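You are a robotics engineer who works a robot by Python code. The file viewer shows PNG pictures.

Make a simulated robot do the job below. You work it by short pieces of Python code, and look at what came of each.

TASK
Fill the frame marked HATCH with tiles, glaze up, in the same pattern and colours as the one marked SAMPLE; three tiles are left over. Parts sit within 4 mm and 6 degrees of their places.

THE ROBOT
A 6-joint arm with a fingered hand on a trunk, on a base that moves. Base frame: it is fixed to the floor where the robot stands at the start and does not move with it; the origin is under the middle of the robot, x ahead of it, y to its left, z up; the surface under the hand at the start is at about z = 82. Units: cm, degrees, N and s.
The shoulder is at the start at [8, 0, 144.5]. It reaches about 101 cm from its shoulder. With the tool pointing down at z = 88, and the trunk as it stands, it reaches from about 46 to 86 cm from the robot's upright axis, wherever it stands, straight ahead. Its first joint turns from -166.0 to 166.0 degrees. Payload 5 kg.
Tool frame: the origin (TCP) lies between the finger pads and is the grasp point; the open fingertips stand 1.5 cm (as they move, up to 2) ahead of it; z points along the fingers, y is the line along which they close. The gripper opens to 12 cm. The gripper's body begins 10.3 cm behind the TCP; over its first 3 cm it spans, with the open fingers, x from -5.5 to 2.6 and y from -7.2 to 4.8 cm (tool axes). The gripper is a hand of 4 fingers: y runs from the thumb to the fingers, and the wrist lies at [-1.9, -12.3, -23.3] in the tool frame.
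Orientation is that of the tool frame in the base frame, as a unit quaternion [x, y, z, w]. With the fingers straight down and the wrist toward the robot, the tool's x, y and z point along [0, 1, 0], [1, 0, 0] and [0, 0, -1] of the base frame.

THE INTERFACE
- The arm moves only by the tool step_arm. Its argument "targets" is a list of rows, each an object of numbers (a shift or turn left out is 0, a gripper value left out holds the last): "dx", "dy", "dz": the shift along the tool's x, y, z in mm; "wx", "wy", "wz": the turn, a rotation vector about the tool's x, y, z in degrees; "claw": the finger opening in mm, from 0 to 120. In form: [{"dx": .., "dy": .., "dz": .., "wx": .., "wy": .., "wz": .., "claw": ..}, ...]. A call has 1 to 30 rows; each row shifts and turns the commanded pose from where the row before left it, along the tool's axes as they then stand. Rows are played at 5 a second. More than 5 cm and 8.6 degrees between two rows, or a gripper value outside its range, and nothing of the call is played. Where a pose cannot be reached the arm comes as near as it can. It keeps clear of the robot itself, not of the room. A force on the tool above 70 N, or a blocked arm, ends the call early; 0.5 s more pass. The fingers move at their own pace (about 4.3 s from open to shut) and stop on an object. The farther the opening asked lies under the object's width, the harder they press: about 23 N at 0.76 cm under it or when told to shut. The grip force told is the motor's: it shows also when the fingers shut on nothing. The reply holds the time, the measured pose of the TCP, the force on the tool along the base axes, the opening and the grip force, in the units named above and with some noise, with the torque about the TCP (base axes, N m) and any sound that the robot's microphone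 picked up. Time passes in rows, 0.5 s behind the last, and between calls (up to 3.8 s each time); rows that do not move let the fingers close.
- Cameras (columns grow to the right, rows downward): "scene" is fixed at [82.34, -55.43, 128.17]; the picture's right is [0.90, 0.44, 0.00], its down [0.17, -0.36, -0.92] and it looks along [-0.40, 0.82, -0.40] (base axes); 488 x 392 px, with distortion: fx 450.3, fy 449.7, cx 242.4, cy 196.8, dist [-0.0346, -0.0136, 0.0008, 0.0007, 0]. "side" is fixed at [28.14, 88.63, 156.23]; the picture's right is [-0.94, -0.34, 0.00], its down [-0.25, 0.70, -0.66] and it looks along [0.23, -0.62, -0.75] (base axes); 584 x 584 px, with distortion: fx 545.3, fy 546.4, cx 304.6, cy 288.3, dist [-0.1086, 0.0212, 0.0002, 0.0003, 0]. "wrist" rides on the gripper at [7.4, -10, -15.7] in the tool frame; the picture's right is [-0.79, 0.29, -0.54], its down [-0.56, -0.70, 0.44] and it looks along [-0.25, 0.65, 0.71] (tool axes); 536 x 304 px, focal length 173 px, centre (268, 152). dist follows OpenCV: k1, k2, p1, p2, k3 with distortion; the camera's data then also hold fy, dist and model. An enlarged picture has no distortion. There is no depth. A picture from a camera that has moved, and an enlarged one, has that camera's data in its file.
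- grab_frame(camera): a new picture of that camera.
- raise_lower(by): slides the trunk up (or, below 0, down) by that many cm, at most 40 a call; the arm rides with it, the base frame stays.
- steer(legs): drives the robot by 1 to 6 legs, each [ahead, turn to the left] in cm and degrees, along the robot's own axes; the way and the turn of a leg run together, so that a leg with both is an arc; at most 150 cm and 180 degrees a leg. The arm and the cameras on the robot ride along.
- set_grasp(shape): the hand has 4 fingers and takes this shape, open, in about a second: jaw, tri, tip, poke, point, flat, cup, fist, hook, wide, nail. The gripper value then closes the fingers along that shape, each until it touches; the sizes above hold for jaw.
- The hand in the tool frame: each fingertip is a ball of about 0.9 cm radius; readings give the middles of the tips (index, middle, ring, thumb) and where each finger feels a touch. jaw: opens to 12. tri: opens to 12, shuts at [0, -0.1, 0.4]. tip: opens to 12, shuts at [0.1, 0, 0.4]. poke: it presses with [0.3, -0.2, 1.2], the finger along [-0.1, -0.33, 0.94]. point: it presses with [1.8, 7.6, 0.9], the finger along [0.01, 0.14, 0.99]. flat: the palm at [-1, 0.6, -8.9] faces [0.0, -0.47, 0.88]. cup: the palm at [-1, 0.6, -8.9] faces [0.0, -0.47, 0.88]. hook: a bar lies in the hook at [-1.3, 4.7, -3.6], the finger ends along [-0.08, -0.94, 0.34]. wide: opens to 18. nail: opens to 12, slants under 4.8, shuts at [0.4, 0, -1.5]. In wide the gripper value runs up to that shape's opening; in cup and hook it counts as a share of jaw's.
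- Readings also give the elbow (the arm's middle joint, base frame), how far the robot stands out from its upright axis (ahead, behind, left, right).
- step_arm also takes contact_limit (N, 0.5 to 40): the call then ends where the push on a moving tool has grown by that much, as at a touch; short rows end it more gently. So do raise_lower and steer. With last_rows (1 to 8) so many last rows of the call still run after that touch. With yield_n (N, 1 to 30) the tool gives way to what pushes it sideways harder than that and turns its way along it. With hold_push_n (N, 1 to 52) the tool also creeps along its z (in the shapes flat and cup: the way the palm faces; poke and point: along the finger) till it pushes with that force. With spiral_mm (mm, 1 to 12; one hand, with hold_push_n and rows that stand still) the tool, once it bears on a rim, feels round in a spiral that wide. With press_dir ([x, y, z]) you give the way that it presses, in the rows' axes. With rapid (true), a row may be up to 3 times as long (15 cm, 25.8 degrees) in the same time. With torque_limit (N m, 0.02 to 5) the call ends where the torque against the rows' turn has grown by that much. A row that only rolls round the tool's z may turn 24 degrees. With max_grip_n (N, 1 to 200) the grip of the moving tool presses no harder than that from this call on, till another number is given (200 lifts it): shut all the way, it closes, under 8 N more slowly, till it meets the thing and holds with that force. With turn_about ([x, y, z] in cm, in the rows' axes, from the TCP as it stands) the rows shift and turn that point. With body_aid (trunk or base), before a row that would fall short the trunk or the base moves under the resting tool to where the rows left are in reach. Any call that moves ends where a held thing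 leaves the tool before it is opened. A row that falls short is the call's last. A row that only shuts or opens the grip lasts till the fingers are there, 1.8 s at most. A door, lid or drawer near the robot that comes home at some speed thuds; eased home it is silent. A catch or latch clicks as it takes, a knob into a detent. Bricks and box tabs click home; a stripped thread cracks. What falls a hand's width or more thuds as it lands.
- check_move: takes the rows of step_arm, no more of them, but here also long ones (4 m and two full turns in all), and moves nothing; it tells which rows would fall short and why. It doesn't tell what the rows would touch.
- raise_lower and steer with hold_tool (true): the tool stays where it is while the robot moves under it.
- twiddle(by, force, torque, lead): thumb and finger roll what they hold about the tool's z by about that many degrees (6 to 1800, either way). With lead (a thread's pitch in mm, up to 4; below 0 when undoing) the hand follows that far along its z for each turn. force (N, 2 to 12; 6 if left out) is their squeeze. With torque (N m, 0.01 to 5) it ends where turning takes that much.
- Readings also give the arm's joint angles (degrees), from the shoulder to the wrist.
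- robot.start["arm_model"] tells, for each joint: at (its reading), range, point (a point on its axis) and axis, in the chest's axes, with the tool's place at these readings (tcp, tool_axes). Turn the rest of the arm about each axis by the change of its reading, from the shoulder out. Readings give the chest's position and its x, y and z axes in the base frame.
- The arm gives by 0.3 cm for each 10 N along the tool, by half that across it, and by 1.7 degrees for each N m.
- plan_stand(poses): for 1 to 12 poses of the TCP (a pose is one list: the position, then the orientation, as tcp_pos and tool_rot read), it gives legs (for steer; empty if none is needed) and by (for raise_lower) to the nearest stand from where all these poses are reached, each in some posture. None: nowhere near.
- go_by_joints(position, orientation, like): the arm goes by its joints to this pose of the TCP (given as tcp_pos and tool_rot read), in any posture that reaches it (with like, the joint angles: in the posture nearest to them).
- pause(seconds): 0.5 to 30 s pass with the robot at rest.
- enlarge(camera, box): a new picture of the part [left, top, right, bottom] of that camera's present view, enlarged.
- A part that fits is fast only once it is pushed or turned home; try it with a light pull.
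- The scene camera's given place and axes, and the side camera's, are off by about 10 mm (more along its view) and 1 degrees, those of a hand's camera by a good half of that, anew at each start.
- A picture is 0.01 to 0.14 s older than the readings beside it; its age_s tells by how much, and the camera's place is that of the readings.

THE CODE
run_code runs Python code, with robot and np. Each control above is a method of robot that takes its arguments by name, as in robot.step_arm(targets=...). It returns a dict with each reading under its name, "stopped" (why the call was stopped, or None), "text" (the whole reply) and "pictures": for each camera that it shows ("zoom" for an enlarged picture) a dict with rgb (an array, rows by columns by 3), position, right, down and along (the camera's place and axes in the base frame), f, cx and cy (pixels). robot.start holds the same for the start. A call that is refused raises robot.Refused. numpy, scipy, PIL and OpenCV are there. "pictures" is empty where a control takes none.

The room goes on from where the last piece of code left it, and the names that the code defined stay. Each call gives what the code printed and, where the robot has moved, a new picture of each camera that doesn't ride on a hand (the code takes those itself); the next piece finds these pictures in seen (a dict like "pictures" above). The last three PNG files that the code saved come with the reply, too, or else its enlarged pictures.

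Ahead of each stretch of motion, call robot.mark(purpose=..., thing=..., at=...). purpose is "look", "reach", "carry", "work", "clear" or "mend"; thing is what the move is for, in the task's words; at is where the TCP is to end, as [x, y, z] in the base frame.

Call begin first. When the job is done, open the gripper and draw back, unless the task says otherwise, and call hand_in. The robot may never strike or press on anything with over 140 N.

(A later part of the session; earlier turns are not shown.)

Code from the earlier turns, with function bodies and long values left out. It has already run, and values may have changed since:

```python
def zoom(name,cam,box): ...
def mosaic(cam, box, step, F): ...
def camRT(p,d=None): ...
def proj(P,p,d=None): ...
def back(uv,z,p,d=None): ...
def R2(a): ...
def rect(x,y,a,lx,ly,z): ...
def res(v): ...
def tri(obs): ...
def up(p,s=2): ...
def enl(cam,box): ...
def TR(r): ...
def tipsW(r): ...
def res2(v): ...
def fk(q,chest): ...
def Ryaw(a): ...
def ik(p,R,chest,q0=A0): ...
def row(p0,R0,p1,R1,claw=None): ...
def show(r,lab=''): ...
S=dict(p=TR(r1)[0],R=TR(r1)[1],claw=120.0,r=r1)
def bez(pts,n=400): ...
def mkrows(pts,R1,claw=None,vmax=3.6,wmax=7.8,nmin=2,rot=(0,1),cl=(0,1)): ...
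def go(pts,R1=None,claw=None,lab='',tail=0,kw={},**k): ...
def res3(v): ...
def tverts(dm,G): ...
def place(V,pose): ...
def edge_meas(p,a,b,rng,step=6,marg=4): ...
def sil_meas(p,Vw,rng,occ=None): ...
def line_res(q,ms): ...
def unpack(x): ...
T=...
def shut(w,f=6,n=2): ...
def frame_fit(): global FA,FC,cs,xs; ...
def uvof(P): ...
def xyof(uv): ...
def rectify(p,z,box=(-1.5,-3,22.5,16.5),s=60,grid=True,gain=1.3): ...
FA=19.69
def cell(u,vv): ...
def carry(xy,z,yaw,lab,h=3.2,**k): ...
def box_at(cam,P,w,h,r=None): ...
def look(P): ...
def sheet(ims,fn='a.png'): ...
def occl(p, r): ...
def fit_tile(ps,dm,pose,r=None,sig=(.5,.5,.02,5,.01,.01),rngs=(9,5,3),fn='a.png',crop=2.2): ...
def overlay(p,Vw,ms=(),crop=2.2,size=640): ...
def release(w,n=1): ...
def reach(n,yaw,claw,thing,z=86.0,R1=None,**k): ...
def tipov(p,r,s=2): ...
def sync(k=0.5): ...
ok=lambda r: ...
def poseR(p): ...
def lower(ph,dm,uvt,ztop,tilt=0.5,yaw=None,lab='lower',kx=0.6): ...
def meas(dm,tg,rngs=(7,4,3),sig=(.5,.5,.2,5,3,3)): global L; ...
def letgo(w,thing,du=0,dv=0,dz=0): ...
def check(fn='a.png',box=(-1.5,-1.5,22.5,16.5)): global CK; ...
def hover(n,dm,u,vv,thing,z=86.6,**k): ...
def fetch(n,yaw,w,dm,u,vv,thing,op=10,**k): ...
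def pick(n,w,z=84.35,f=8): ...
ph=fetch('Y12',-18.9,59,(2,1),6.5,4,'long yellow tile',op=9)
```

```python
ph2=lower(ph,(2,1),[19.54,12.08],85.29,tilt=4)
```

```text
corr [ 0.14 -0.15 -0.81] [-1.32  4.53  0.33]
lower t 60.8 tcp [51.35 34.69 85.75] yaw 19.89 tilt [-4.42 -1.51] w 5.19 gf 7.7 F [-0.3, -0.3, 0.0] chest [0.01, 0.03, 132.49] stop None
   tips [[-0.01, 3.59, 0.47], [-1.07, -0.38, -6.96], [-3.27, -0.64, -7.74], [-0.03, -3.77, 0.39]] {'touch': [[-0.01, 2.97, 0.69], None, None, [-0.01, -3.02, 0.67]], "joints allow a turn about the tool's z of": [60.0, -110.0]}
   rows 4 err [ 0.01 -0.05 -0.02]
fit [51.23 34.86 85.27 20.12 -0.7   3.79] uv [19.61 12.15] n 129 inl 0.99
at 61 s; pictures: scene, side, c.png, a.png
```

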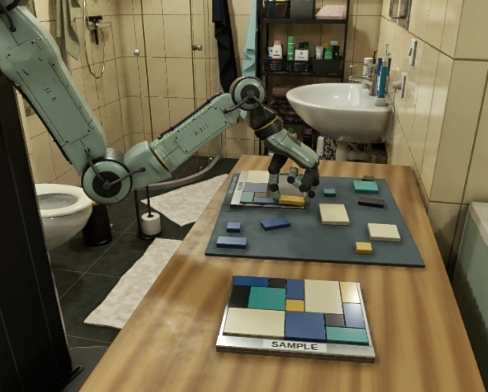

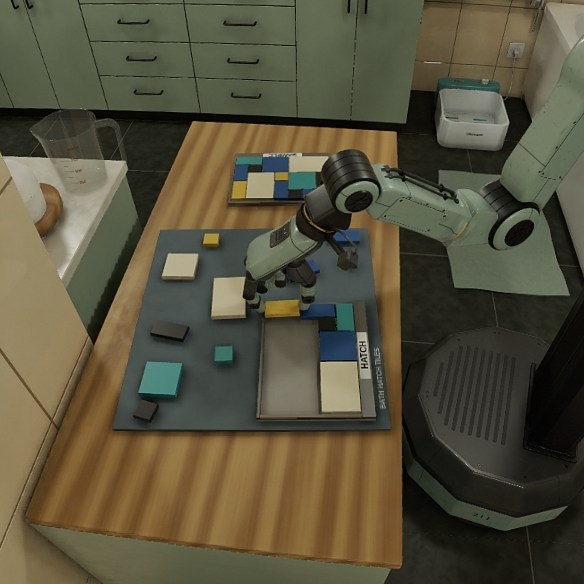

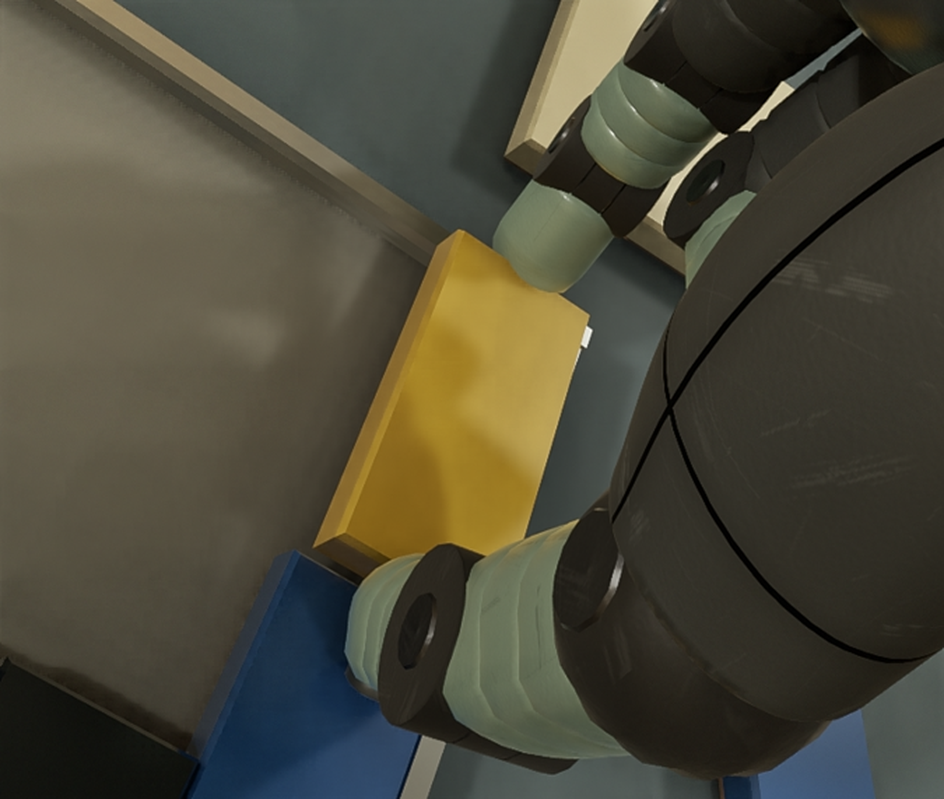

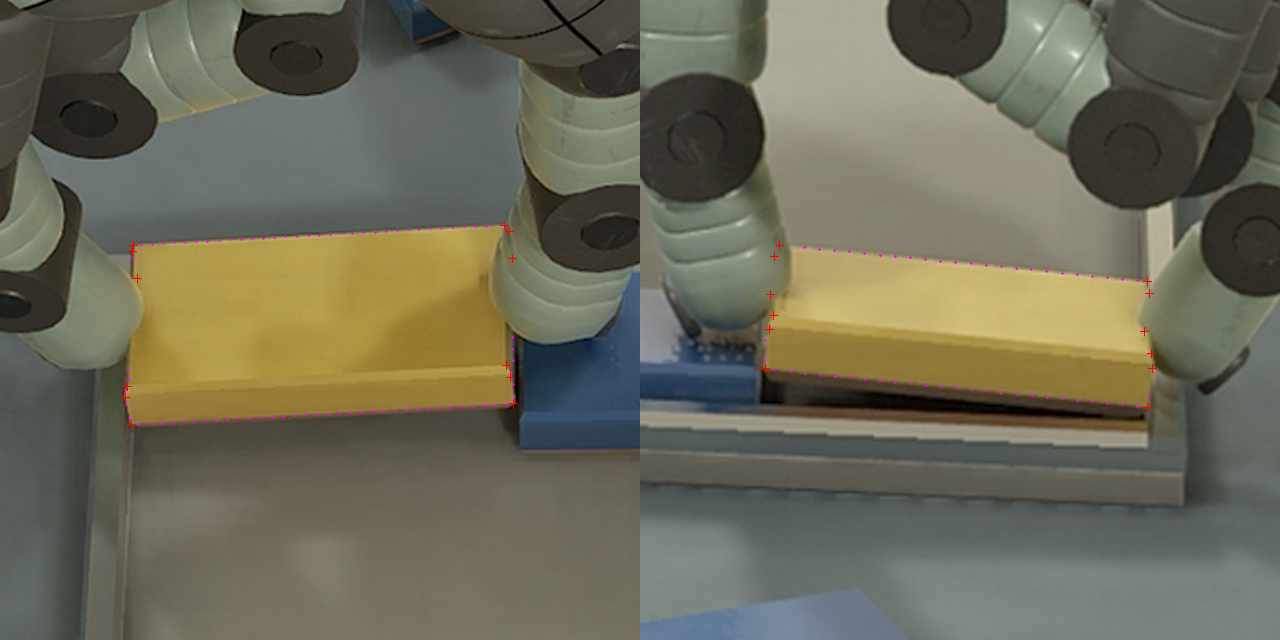

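```python
r=letgo(63,'long yellow tile',-0.04,-0.18,-0.04); check()
```

```text
open t 62.9 tcp [51.09 34.74 85.78] yaw 19.88 tilt [-4.33 -1.58] w 6.25 gf 0.0 F [-0.5, -0.2, -0.3] chest [-0.02, 0.0, 132.49] stop None
   tips [[-0.03, 3.97, 0.51], [-1.16, -0.39, -5.62], [-3.24, -0.8, -6.62], [0.04, -4.25, 0.43]] {'mean force': [-0.02, 0.11, -0.12], "joints allow a turn about the tool's z of": [60.0, -110.0]}
at 63 s; pictures: scene, side, a.png, b.png, c.png
```

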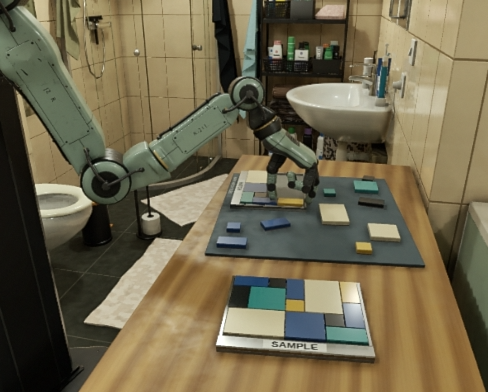

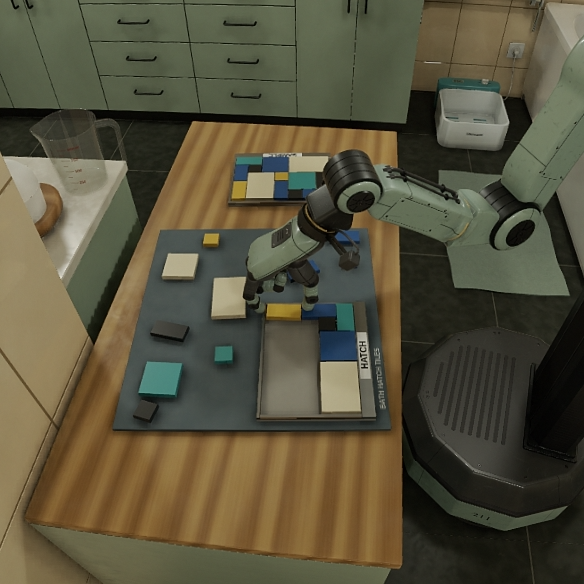

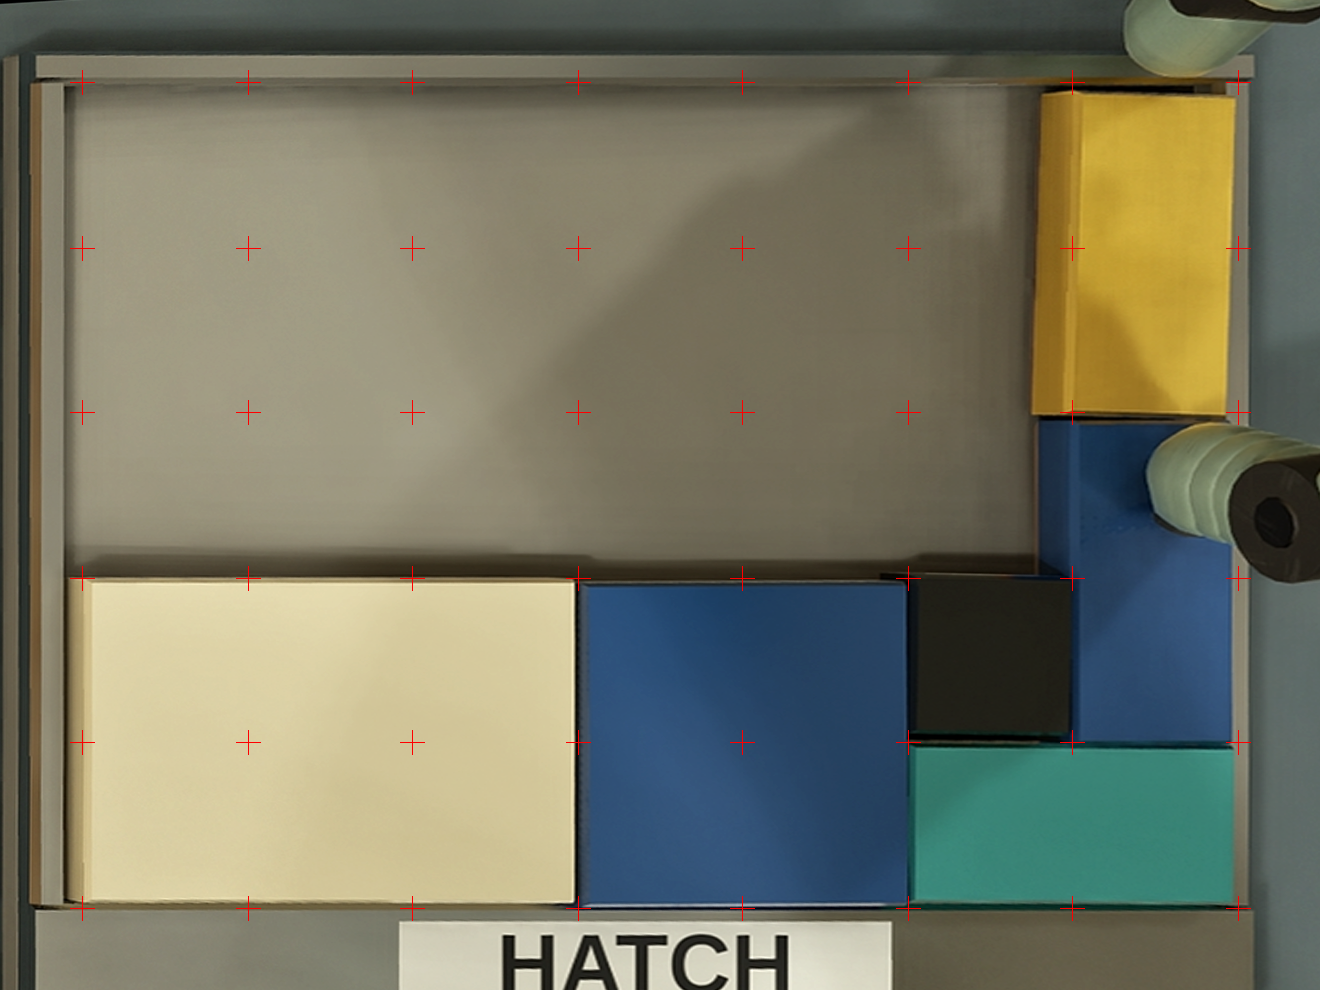

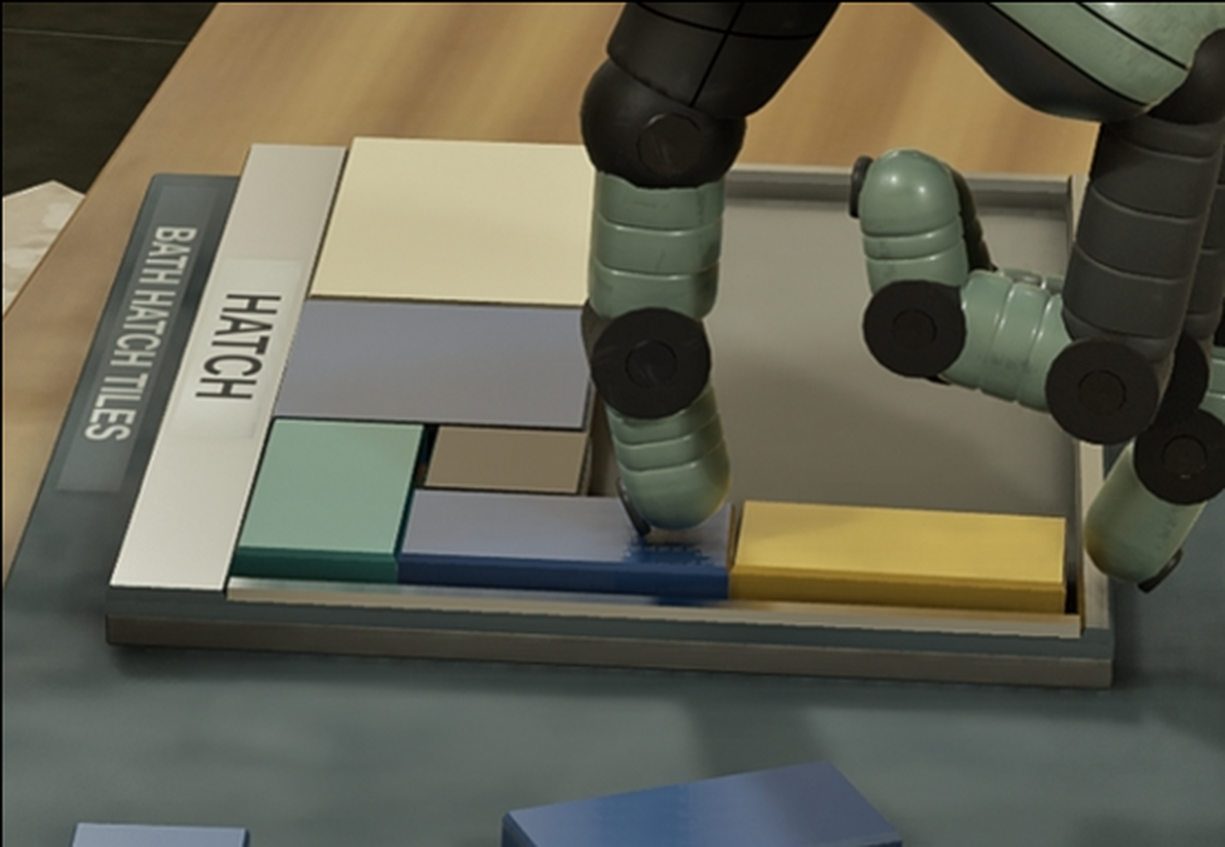

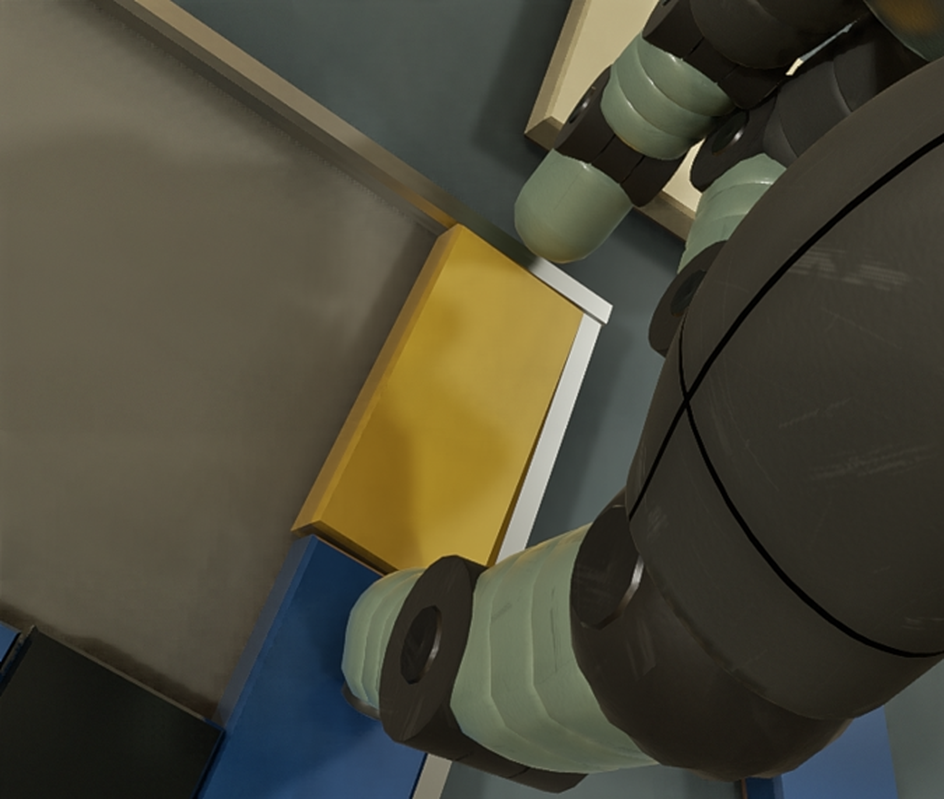

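```python
sync(.3); r=reach('C23',112.6,99,'big cream tile'); sync(.3)
Lp=look([*T['C23'][:2],84.5]); sheet([tipov(Lp[0],r,1.2),tipov(Lp[1],r,1.6)],'b.png')
if not r['stopped']:
    r=pick('C23',89,z=84.28,f=9)
    if ok(r) and max(r['touch'][0][2]-r['fingertips'][0][2],r['touch'][3][2]-r['fingertips'][3][2])<0.4: ph=hover('C23',(3,2),5,3.5,'big cream tile')
```

```text
over C23 t 66.8 tcp [61.52 34.69 86.  ] yaw 112.60 tilt [0. 0.] w 10.02 gf 0.0 F [0.1, 0.0, -0.7] chest [-0.02, 0.01, 132.49] stop None
   tips [[0.01, 5.84, 0.49], [-1.16, -0.39, -5.62], [-3.24, -0.8, -6.62], [0.06, -5.96, 0.41]] {"joints allow a turn about the tool's z of": [210.0, -30.0]}
   rows 18 err [0.06 0.13 0.  ]
side 0 [338.44 519.05] 37.7
side 3 [358.86 148.88] 39.1
scene 0 [373.92 178.48] 35.7
scene 3 [435.43 391.86] 44.7
down t 68.1 tcp [61.45 34.6  84.22] yaw 112.49 tilt [0. 0.] w 10.02 gf 0.0 F [0.0, 0.2, 0.1] chest [-0.02, 0.0, 132.49] stop None
   tips [[0.01, 5.84, 0.49], [-1.16, -0.39, -5.62], [-3.24, -0.8, -6.62], [0.06, -5.96, 0.41]] {"joints allow a turn about the tool's z of": [210.0, -30.0]}
   rows 4 err [ 0.02  0.12 -0.06]
shut t 69.8 tcp [61.46 34.62 84.24] yaw 112.60 tilt [ 0.02 -0.11] w 8.43 gf 9.0 F [0.8, -0.1, 0.9] chest [-0.02, 0.01, 132.49] stop None
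   tips [[-0.06, 5.12, 0.44], [-1.2, -0.4, -6.74], [-3.31, -0.72, -7.5], [-0.03, -5.19, 0.43]] {'mean force': [-0.16, 0.1, 0.08], 'touch': [[-0.08, 4.41, 0.49], None, None, [0.09, -4.5, 0.47]], "joints allow a turn about the tool's z of": [210.0, -30.0]}
hover C23 t 74.1 tcp [48.29 38.58 86.58] yaw 19.95 tilt [0.2  0.28] w 8.8 gf 8.8 F [0.4, 0.0, -0.3] chest [-0.01, 0.02, 132.49] stop None
   tips [[-0.01, 5.05, 0.53], [-1.07, -0.32, -6.9], [-3.29, -0.47, -7.84], [-0.03, -5.19, 0.43]] {'touch': [[0.02, 4.41, 0.61], None, None, [0.06, -4.56, 0.56]], "joints allow a turn about the tool's z of": [60.0, -110.0]}
   rows 20 err [ 0.1  -0.06 -0.02]
fit [48.09 38.53 86.14 20.11  0.8  -0.28] uv [15.09 10.43] n 181 inl 0.99
at 74 s; pictures: scene, side, b.png, c.png, a.png
```

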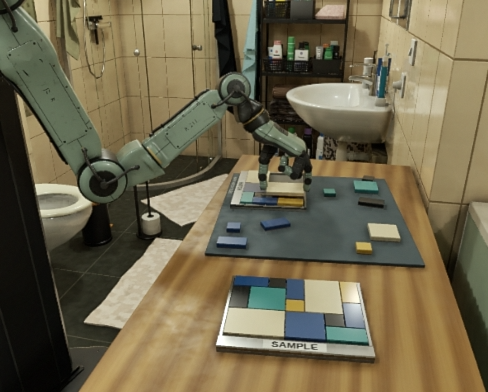

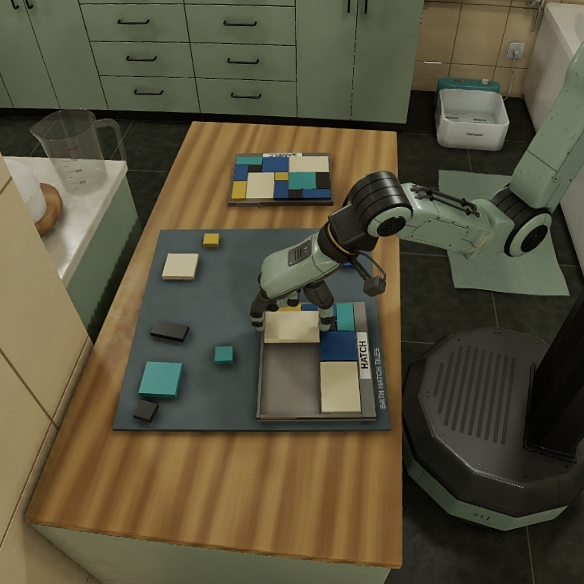

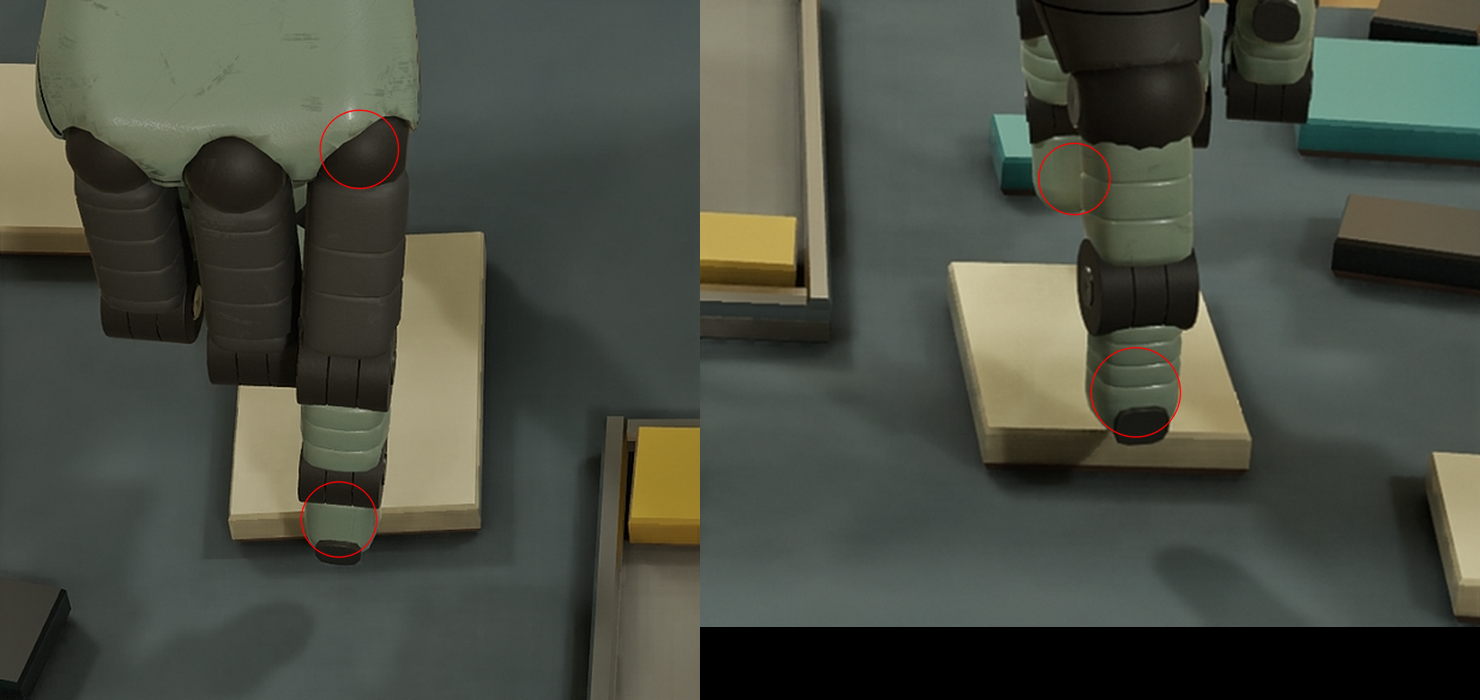

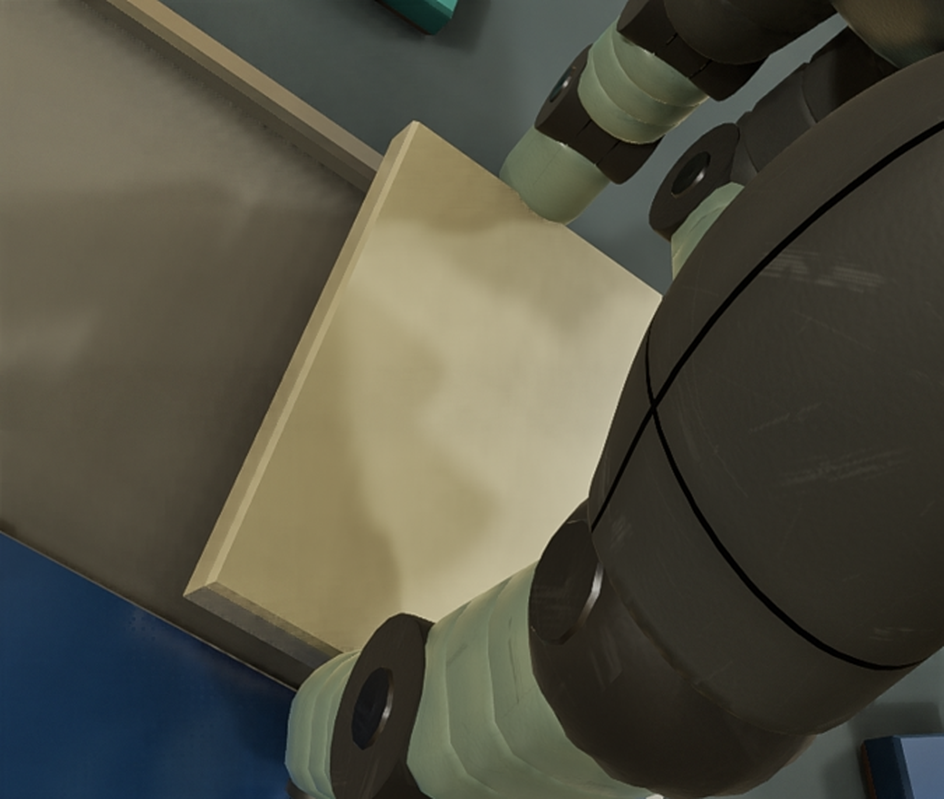

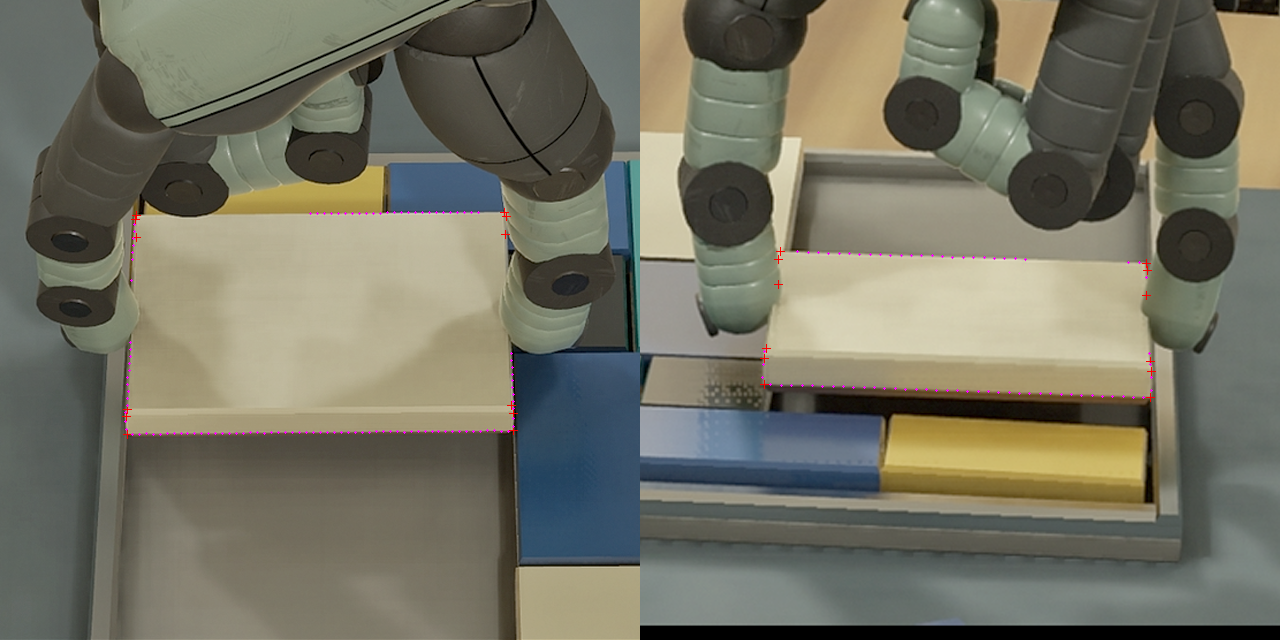

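```python
ph2=lower(ph,(3,2),[15.0,10.57],85.32,tilt=2.8)
```

```text
corr [ 0.12  0.14 -0.83] [-1.5   2.73 -0.4 ]
lower t 75.5 tcp [48.22 38.83 85.72] yaw 19.46 tilt [-2.33 -1.3 ] w 8.8 gf 9.3 F [-0.5, 0.6, -1.1] chest [-0.03, 0.01, 132.49] stop None
   tips [[-0.01, 5.05, 0.53], [-1.07, -0.32, -6.9], [-3.29, -0.47, -7.84], [-0.03, -5.19, 0.43]] {'touch': [[0.02, 4.43, 0.58], None, None, [0.02, -4.5, 0.64]], "joints allow a turn about the tool's z of": [50.0, -110.0]}
   rows 5 err [-0.12  0.07 -0.05]
fit [48.21 38.66 85.32 19.8  -0.06  2.38] uv [15.01 10.59] n 174 inl 0.93
at 75 s; pictures: scene, side, c.png, a.png
```

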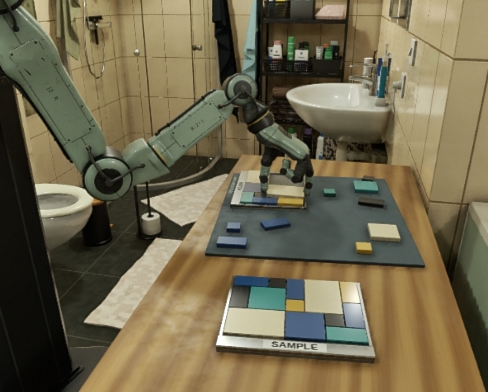

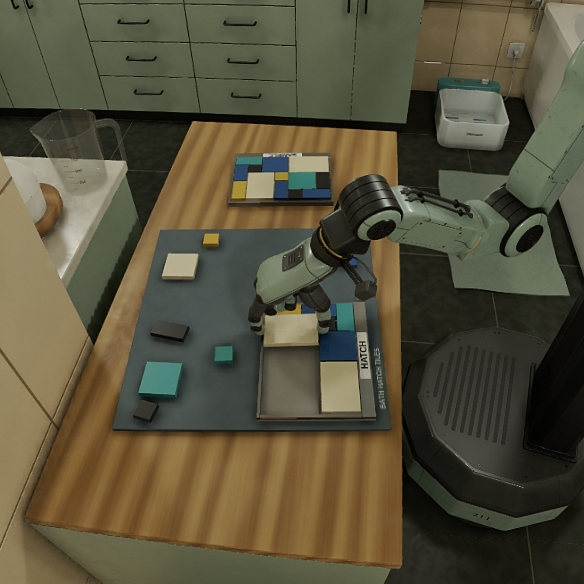

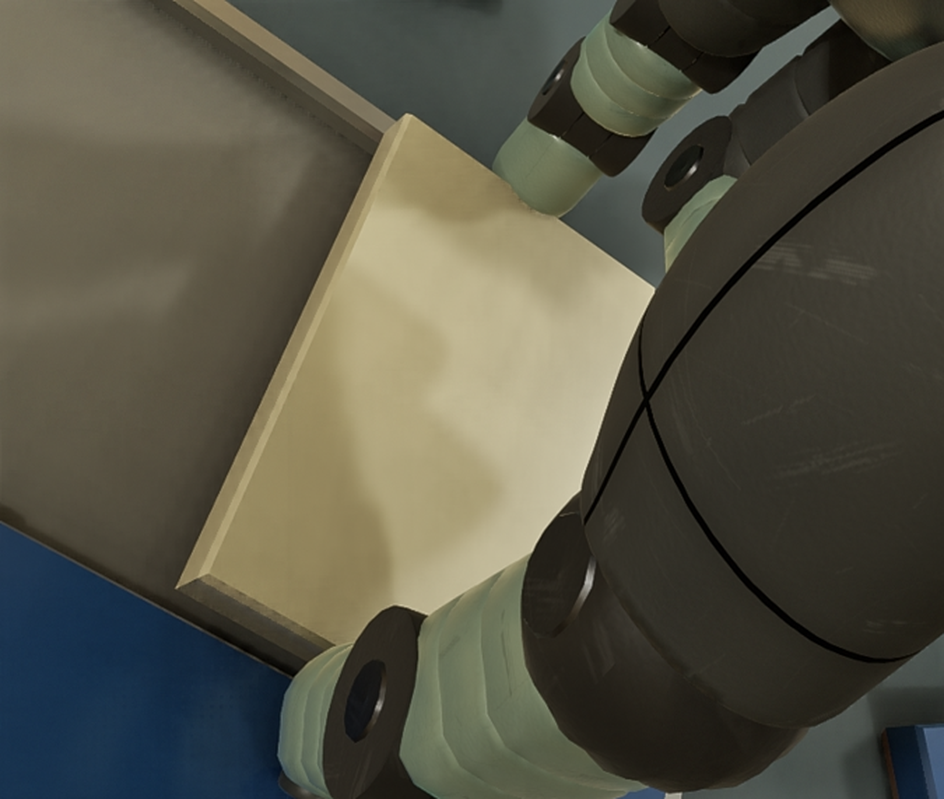

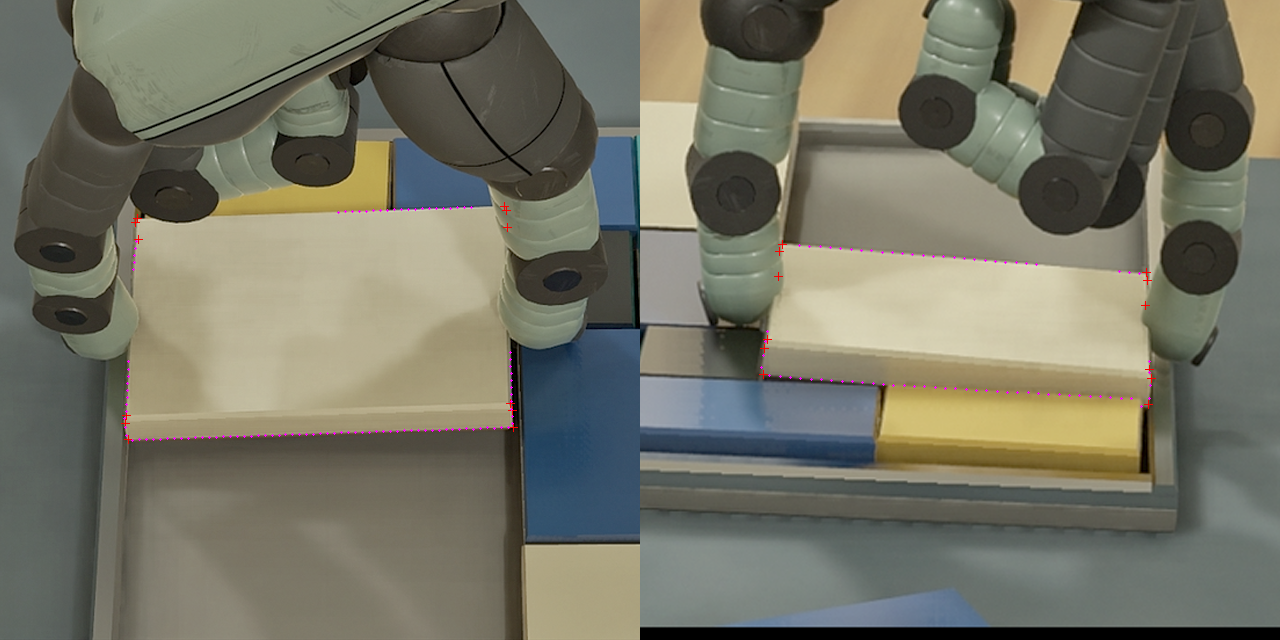

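```python
r=letgo(94,'big cream tile',0.09,-0.13,-0.03); check()
```

```text
open t 77.3 tcp [48.19 38.72 85.61] yaw 19.46 tilt [-2.87 -1.48] w 9.53 gf 0.0 F [0.9, -0.4, 0.2] chest [-0.03, 0.0, 132.49] stop None
   tips [[-0.05, 5.7, 0.54], [-1.06, -0.61, -5.76], [-3.28, -0.81, -6.66], [-0.01, -5.7, 0.4]] {'mean force': [0.08, 0.06, -0.27], "joints allow a turn about the tool's z of": [50.0, -110.0]}
at 77 s; pictures: scene, side, a.png, b.png, c.png
```

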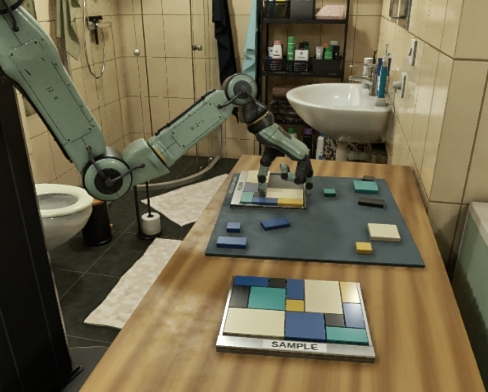

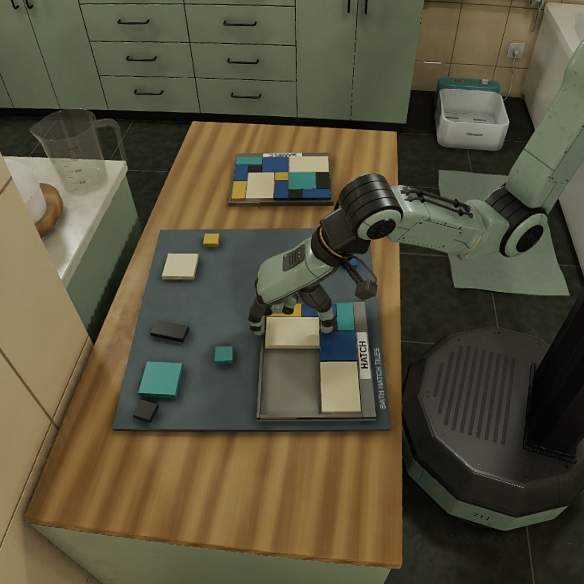

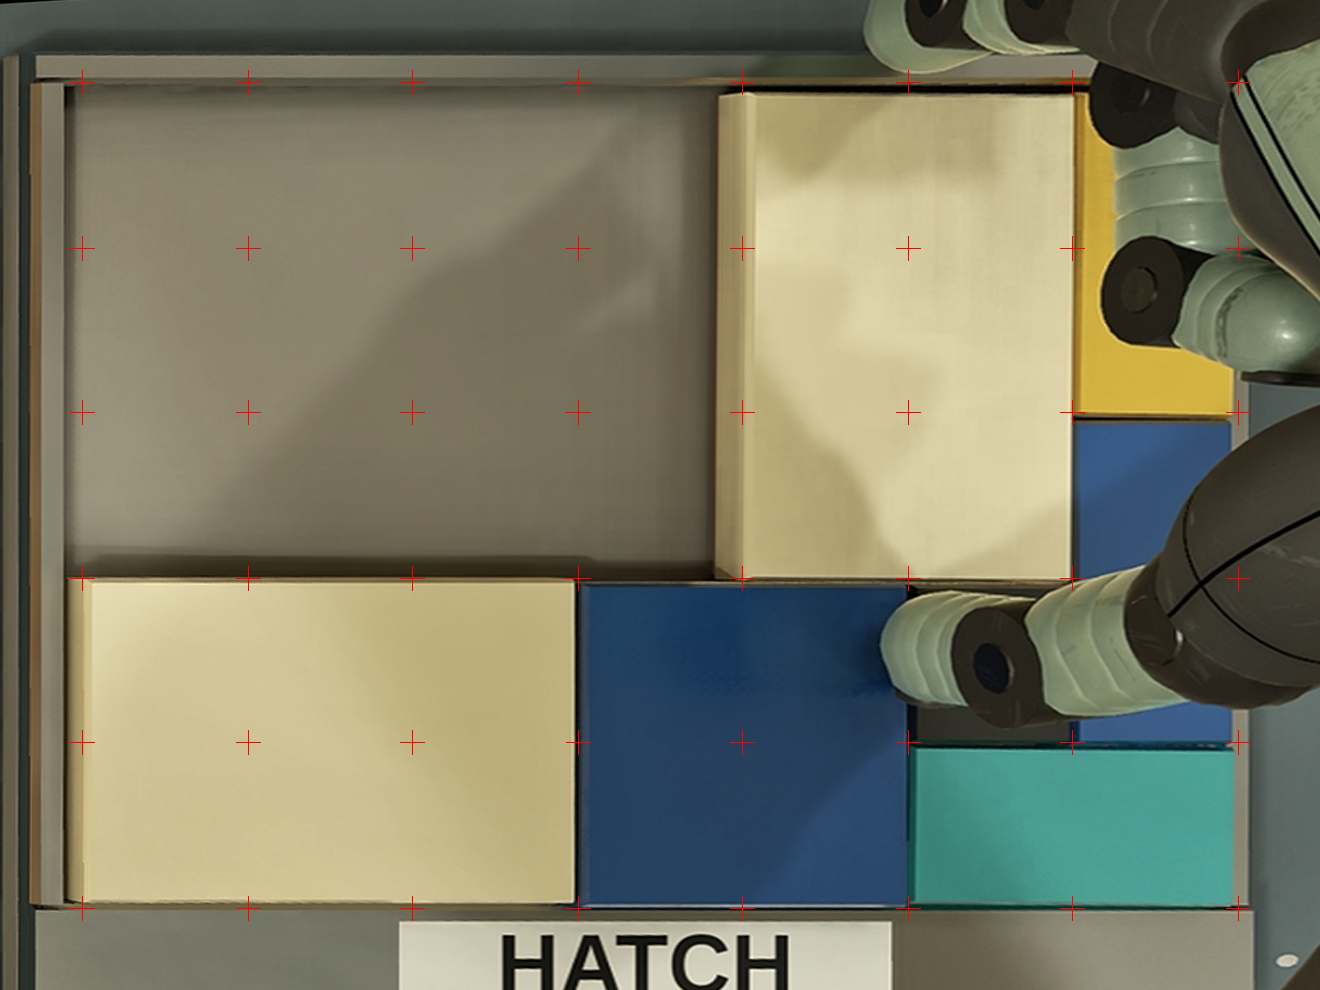

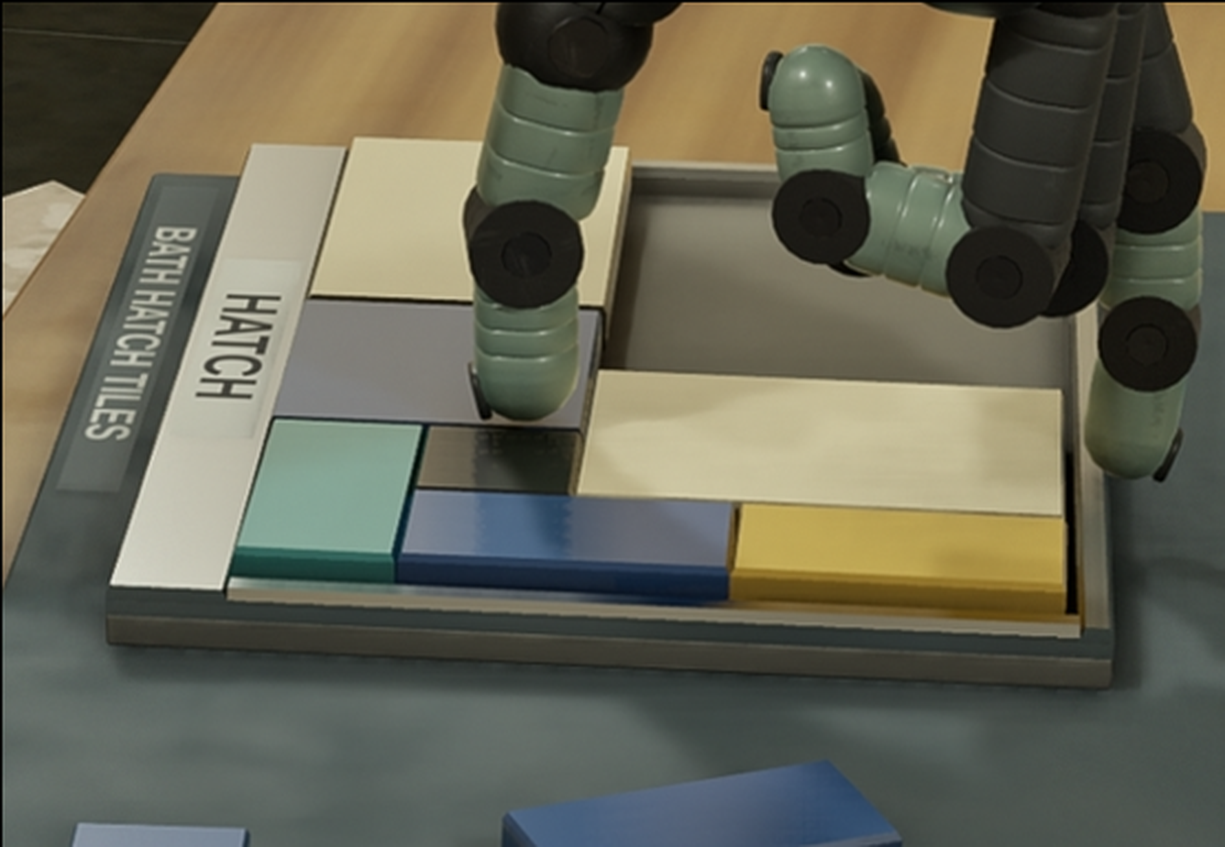

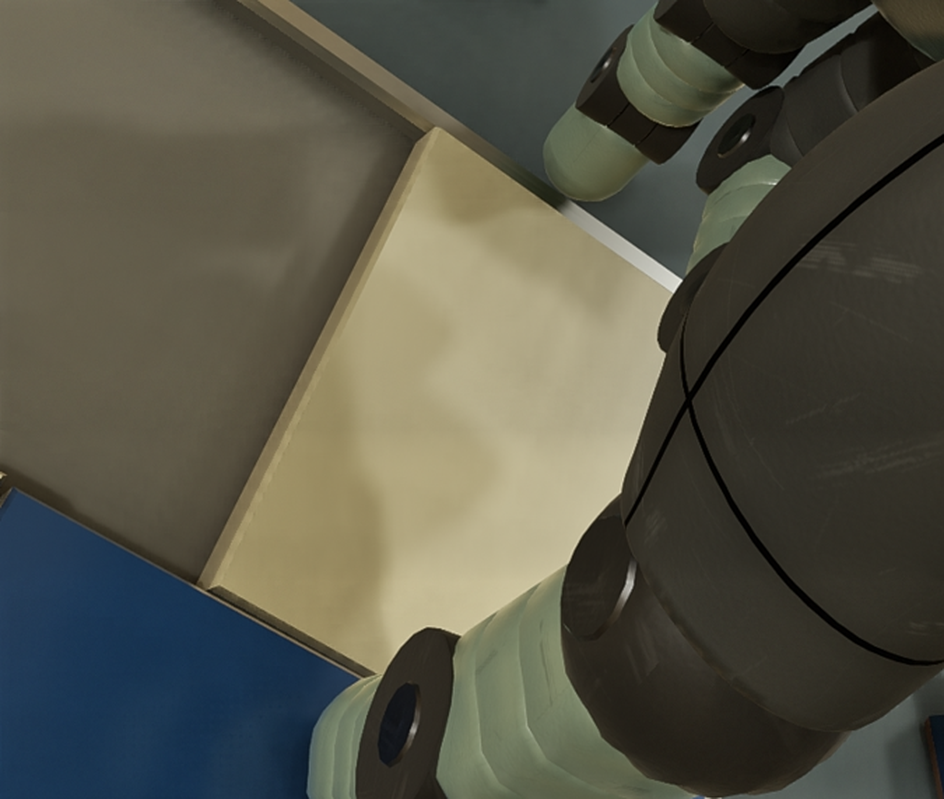

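```python
def good(ph,uvt): return ph is not None and np.abs(uvof(ph)[0]-uvt).max()<0.45 and abs(ph[3]-FA)<3 and np.abs(ph[4:]).max()<3.5
def ztop(ph,half,tilt,nail=1.52,cl=0.05):
    dep=TR(S['r'])[0][2]-ph[2]
    z=84.52+nail-dep-(half+1.2)*np.sin(np.radians(tilt-ph[5]))+cl; print('depth',round(dep,2),'ztop',round(z,2)); return z
ph=fetch('Y11',18.8,29,(1,1),3.5,2.5,'small yellow tile')
if good(ph,[10.6,7.5]): ph2=lower(ph,(1,1),[10.62,7.5],ztop(ph,1.44,3),tilt=3)
```

```text
over Y11 t 80.0 tcp [70.95 22.22 86.14] yaw 18.80 tilt [-0.03  0.16] w 4.08 gf 0.0 F [-0.6, -0.6, 0.1] chest [-0.01, 0.02, 132.49] stop None
   tips [[0.14, 2.77, 0.44], [-1.09, -0.43, -5.56], [-3.26, -0.82, -6.53], [-0.11, -2.9, 0.33]] {"joints allow a turn about the tool's z of": [110.0, -90.0]}
   rows 12 err [-0.04 -0.07  0.14]
side 0 [256.91 330.16] 32.5
side 3 [469.26 321.8 ] 36.6
scene 0 [544.9  269.63] 43.6
scene 3 [256.91 254.28] 48.8
down t 81.2 tcp [70.92 22.26 84.29] yaw 18.80 tilt [-0.09  0.07] w 4.08 gf 0.0 F [-0.6, 0.2, 0.1] chest [-0.01, 0.0, 132.49] stop None
   tips [[0.14, 2.77, 0.44], [-1.09, -0.43, -5.56], [-3.26, -0.82, -6.53], [-0.11, -2.9, 0.33]] {"joints allow a turn about the tool's z of": [110.0, -90.0]}
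   rows 4 err [-0.04  0.05 -0.06]
shut t 82.9 tcp [71.   22.31 84.29] yaw 18.80 tilt [0.07 0.09] w 2.73 gf 7.9 F [-0.3, -0.7, 0.1] chest [-0.03, 0.0, 132.49] stop None
   tips [[0.06, 2.08, 0.43], [-1.05, -0.41, -6.82], [-3.22, -0.67, -7.52], [0.03, -2.16, 0.3]] {'mean force': [-0.16, 0.07, 0.2], 'touch': [[0.1, 1.37, 0.64], None, None, [-0.03, -1.44, 0.63]], "joints allow a turn about the tool's z of": [110.0, -90.0]}
hover Y11 t 87.1 tcp [43.79 42.   86.62] yaw 19.70 tilt [-0.12  0.23] w 2.73 gf 8.1 F [-0.8, 0.1, -0.4] chest [-0.03, 0.01, 132.49] stop None
   tips [[0.06, 2.08, 0.43], [-1.14, -0.32, -7.03], [-3.29, -0.5, -7.79], [0.03, -2.16, 0.3]] {'touch': [[0.16, 1.49, 0.64], None, None, [-0.01, -1.5, 0.66]], "joints allow a turn about the tool's z of": [50.0, -120.0]}
   rows 19 err [-0.07  0.14  0.02]
fit [43.62 42.03 86.21 20.26  0.25 -1.76] uv [10.3  7.4] n 69 inl 0.96
depth 0.41 ztop 85.47
corr [ 0.23 -0.26 -0.76] [-1.77  4.42 -0.56]
lower t 88.5 tcp [44.09 41.66 85.81] yaw 19.04 tilt [-4.35 -1.96] w 2.73 gf 7.6 F [0.0, 0.5, 0.0] chest [-0.01, 0.02, 132.49] stop None
   tips [[0.06, 2.08, 0.43], [-1.14, -0.32, -7.03], [-3.29, -0.5, -7.79], [0.03, -2.16, 0.3]] {'touch': [[0.1, 1.36, 0.62], None, None, [0.0, -1.58, 0.69]], "joints allow a turn about the tool's z of": [40.0, -120.0]}
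   rows 5 err [ 0.02  0.02 -0.03]
fit [43.9  41.73 85.36 19.9  -0.62  2.22] uv [10.67  7.57] n 69 inl 0.97
at 89 s; pictures: scene, side, b.png, c.png, a.png
```

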